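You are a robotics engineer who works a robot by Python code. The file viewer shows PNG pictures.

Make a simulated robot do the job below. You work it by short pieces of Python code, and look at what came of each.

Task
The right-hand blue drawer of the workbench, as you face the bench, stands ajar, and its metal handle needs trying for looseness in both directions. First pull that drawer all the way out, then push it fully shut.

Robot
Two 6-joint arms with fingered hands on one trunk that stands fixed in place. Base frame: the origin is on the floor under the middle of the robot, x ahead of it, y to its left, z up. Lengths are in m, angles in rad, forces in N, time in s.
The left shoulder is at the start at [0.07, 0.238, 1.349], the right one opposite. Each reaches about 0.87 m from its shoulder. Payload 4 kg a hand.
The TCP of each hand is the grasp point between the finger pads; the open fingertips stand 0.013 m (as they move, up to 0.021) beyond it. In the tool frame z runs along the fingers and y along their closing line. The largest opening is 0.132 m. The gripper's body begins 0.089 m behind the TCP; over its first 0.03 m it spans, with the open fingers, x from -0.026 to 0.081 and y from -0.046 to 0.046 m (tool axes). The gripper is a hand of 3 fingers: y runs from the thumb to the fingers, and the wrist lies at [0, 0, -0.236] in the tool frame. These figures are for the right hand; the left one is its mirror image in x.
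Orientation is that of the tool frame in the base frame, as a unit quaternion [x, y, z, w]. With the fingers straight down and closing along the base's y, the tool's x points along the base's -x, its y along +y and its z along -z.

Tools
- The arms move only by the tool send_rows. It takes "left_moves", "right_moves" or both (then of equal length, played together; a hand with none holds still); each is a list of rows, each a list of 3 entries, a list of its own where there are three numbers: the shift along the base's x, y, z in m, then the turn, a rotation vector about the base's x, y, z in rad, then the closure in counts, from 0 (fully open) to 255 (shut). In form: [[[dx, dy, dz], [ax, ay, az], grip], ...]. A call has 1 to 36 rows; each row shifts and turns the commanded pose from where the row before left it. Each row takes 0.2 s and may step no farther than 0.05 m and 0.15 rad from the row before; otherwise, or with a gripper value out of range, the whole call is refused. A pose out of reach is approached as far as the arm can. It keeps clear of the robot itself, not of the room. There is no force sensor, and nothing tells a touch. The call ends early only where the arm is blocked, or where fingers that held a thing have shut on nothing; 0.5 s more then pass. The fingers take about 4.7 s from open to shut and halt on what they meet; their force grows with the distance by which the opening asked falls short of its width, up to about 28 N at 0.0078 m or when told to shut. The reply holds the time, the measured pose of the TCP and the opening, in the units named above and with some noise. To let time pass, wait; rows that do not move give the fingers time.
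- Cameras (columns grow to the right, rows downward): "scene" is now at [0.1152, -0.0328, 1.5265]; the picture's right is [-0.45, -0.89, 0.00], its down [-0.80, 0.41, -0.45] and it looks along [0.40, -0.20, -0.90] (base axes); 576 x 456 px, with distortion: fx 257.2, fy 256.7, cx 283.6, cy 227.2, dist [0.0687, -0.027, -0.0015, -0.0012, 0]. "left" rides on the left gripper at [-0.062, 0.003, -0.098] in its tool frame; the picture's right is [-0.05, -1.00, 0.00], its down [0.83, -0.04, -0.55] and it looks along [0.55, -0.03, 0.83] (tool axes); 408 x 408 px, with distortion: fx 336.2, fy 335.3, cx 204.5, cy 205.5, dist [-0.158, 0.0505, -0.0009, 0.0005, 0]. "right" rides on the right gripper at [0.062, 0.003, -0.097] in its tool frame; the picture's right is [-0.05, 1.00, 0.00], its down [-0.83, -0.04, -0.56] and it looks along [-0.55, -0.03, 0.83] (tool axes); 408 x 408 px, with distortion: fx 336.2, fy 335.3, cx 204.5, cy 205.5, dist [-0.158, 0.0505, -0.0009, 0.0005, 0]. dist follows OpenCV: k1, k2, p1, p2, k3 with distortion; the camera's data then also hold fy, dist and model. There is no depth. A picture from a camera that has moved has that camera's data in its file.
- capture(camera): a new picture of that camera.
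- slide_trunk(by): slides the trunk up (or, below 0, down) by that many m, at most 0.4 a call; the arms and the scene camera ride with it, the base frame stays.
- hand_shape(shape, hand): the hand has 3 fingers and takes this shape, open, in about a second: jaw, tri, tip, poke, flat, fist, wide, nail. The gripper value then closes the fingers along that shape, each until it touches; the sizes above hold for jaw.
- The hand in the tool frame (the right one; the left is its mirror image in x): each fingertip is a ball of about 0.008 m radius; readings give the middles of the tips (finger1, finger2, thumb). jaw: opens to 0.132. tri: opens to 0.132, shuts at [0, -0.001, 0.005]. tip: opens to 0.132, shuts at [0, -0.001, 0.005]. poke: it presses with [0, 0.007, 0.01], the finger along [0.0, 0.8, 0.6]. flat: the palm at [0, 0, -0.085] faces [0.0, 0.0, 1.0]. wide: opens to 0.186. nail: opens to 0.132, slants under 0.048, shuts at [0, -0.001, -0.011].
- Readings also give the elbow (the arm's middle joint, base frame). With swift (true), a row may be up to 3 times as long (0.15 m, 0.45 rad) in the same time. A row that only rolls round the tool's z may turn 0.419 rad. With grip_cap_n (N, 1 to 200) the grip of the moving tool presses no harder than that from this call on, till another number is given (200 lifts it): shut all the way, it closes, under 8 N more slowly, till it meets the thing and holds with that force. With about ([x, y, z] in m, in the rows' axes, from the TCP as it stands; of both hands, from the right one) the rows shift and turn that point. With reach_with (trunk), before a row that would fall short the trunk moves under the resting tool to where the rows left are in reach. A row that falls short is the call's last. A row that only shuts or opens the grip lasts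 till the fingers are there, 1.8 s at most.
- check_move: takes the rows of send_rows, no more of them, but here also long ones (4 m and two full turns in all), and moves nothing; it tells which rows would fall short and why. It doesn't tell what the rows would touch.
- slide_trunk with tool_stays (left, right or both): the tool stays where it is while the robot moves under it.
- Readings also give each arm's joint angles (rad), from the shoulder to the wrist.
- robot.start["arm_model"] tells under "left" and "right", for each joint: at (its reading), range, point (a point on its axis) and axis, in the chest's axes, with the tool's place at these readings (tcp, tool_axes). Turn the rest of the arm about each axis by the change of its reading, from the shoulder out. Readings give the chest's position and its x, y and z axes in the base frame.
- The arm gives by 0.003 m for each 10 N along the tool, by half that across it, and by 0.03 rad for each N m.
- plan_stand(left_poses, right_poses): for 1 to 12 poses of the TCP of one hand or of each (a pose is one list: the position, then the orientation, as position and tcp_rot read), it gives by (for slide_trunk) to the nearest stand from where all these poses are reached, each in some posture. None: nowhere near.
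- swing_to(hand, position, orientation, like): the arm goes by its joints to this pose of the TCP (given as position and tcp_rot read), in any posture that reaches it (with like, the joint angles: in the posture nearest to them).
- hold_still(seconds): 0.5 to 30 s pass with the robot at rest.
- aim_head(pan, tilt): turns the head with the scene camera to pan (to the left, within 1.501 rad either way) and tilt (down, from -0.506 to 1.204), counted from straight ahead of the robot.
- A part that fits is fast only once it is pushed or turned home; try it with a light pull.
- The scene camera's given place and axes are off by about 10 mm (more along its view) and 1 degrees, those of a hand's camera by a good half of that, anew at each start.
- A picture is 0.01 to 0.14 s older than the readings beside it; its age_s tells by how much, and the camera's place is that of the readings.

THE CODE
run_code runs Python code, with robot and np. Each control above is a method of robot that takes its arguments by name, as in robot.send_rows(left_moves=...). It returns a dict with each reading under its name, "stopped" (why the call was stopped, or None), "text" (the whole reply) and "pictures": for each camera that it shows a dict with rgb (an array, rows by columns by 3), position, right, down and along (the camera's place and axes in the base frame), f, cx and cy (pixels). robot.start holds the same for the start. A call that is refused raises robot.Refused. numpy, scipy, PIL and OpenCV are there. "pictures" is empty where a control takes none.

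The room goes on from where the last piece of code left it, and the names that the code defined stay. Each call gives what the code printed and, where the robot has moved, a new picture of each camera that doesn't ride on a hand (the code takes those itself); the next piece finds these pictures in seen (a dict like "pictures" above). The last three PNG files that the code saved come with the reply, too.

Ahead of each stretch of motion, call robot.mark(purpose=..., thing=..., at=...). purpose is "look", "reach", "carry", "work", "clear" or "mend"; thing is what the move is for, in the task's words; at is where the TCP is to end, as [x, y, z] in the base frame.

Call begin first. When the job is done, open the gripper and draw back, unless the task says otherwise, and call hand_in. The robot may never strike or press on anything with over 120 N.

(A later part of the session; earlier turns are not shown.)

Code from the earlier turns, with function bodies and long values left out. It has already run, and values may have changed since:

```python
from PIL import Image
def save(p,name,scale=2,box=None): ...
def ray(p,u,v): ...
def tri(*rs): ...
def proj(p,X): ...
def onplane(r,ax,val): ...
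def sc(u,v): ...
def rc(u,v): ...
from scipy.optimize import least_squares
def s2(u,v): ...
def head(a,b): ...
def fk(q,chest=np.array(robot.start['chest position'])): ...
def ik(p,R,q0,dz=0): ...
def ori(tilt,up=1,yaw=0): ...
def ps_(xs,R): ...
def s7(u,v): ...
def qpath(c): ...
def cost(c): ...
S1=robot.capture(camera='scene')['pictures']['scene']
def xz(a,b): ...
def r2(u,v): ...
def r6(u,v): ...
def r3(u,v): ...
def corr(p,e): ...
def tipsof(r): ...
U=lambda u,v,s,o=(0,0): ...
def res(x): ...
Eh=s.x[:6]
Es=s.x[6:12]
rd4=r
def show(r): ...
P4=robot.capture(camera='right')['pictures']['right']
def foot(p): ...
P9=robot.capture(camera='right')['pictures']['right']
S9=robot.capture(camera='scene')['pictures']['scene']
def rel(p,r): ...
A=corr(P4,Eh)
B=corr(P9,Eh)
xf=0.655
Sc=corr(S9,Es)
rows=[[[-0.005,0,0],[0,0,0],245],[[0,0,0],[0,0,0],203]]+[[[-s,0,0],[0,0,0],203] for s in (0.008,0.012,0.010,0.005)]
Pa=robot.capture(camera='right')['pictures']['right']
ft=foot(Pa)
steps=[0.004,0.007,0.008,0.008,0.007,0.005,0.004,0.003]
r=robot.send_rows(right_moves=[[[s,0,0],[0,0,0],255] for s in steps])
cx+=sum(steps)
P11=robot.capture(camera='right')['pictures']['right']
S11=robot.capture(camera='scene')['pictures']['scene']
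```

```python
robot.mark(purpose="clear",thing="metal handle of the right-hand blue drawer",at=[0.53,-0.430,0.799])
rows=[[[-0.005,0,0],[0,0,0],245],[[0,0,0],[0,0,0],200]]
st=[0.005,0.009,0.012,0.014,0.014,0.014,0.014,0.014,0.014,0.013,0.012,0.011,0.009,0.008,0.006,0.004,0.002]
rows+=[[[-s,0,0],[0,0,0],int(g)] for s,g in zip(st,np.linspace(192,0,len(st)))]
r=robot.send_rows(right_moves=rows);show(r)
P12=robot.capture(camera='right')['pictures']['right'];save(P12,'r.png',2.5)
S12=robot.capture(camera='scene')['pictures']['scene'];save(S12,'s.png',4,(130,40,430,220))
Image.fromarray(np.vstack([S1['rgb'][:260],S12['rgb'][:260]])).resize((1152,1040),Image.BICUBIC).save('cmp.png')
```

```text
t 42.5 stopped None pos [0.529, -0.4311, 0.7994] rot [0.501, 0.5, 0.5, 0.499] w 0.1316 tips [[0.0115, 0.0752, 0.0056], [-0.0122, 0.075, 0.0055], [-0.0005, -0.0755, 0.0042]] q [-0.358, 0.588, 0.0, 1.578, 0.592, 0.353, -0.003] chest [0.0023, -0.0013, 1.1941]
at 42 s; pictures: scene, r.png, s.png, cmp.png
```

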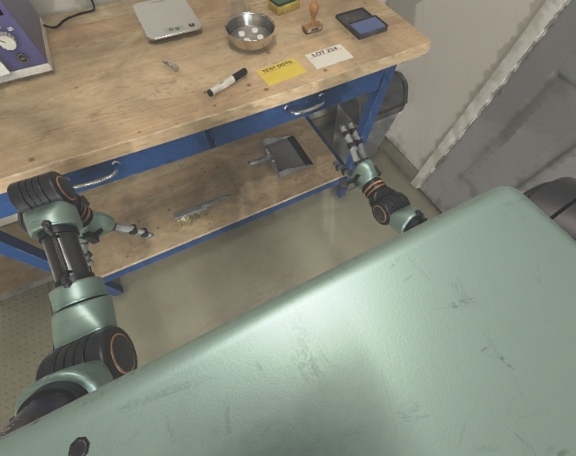

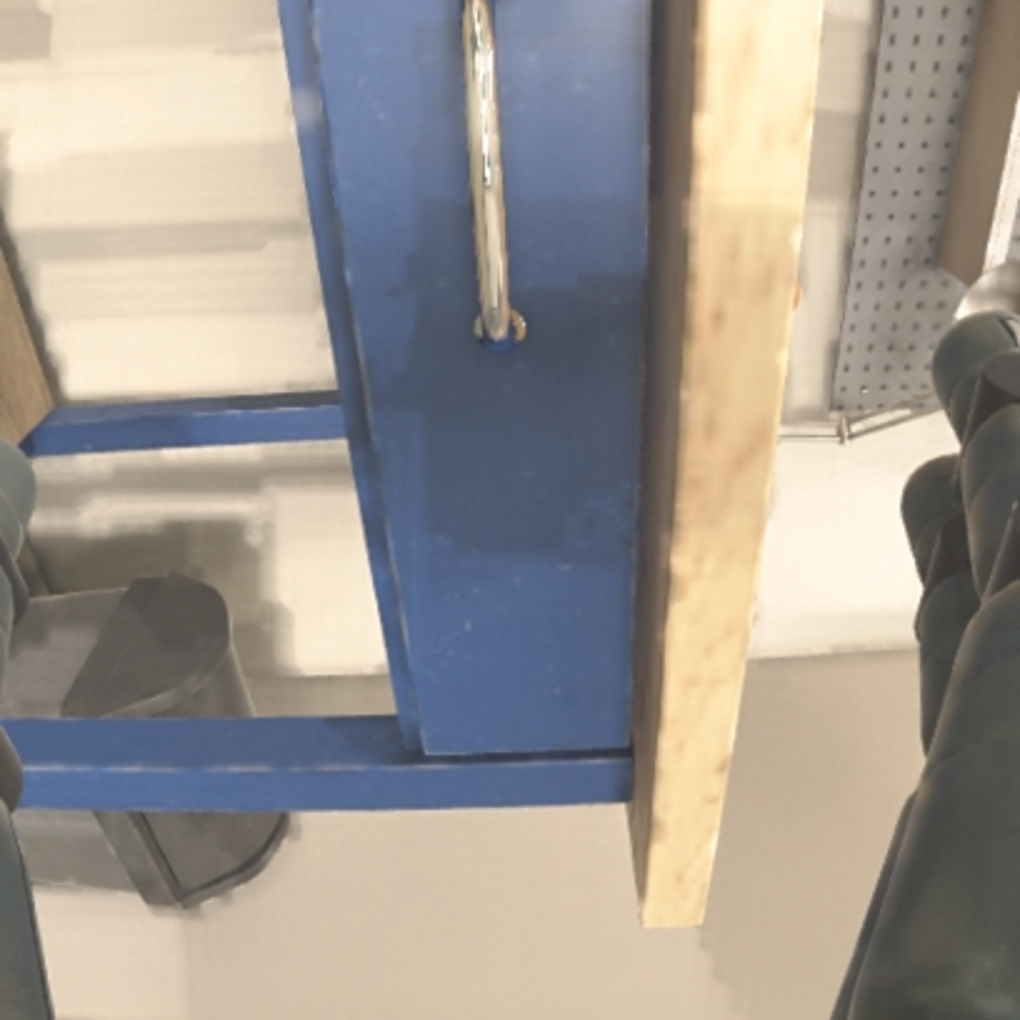

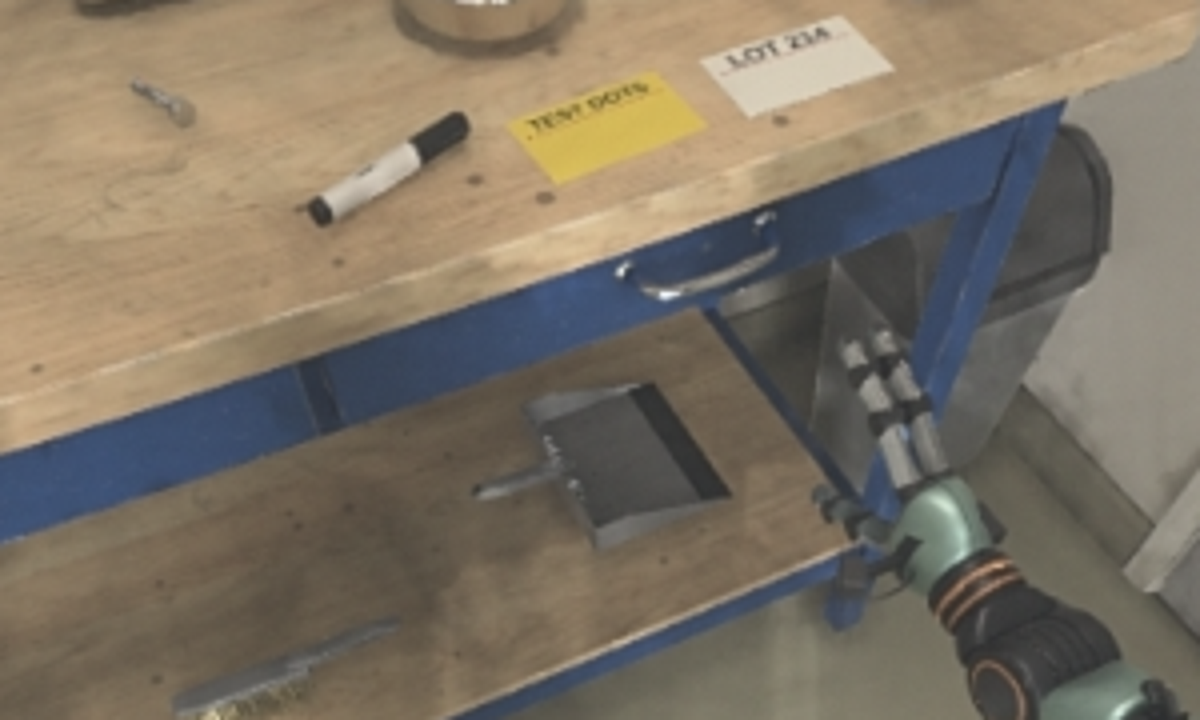

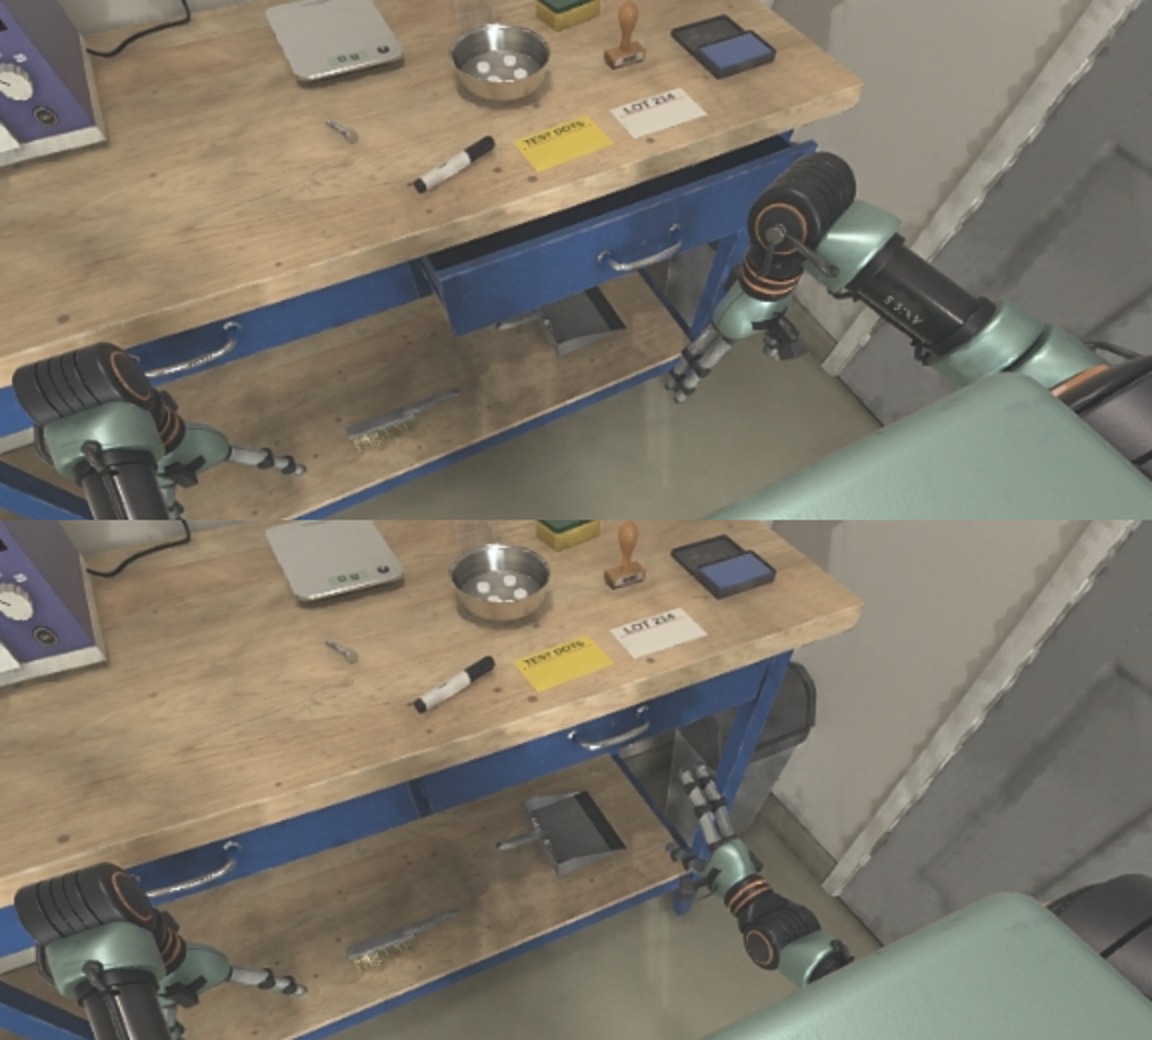

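```python
Sc=corr(S12,Es)
for n,uv in (('left drawer',(10,541)),('left drawer',(319,435)),('right drawer',(347,427)),('right drawer',(990,196))): print(n,onplane(ray(Sc,*U(*uv,4,(130,40))),2,0.739))
for p,uv in ((S11,(622,273)),(S12,(624,272))): print('handle foot',onplane(ray(corr(p,Es),*U(*uv,4,(130,40))),2,0.80))
```

```text
left drawer [0.7511 0.1501 0.739 ]
left drawer [ 0.7549 -0.09    0.739 ]
right drawer [ 0.7534 -0.113   0.739 ]
right drawer [ 0.7567 -0.744   0.739 ]
handle foot [ 0.7501 -0.3603  0.8   ]
handle foot [ 0.7506 -0.3608  0.8   ]
at 42 s; pictures: none, as the robot has not moved
```

Request:
hand_in()

```text
Handed in.
```

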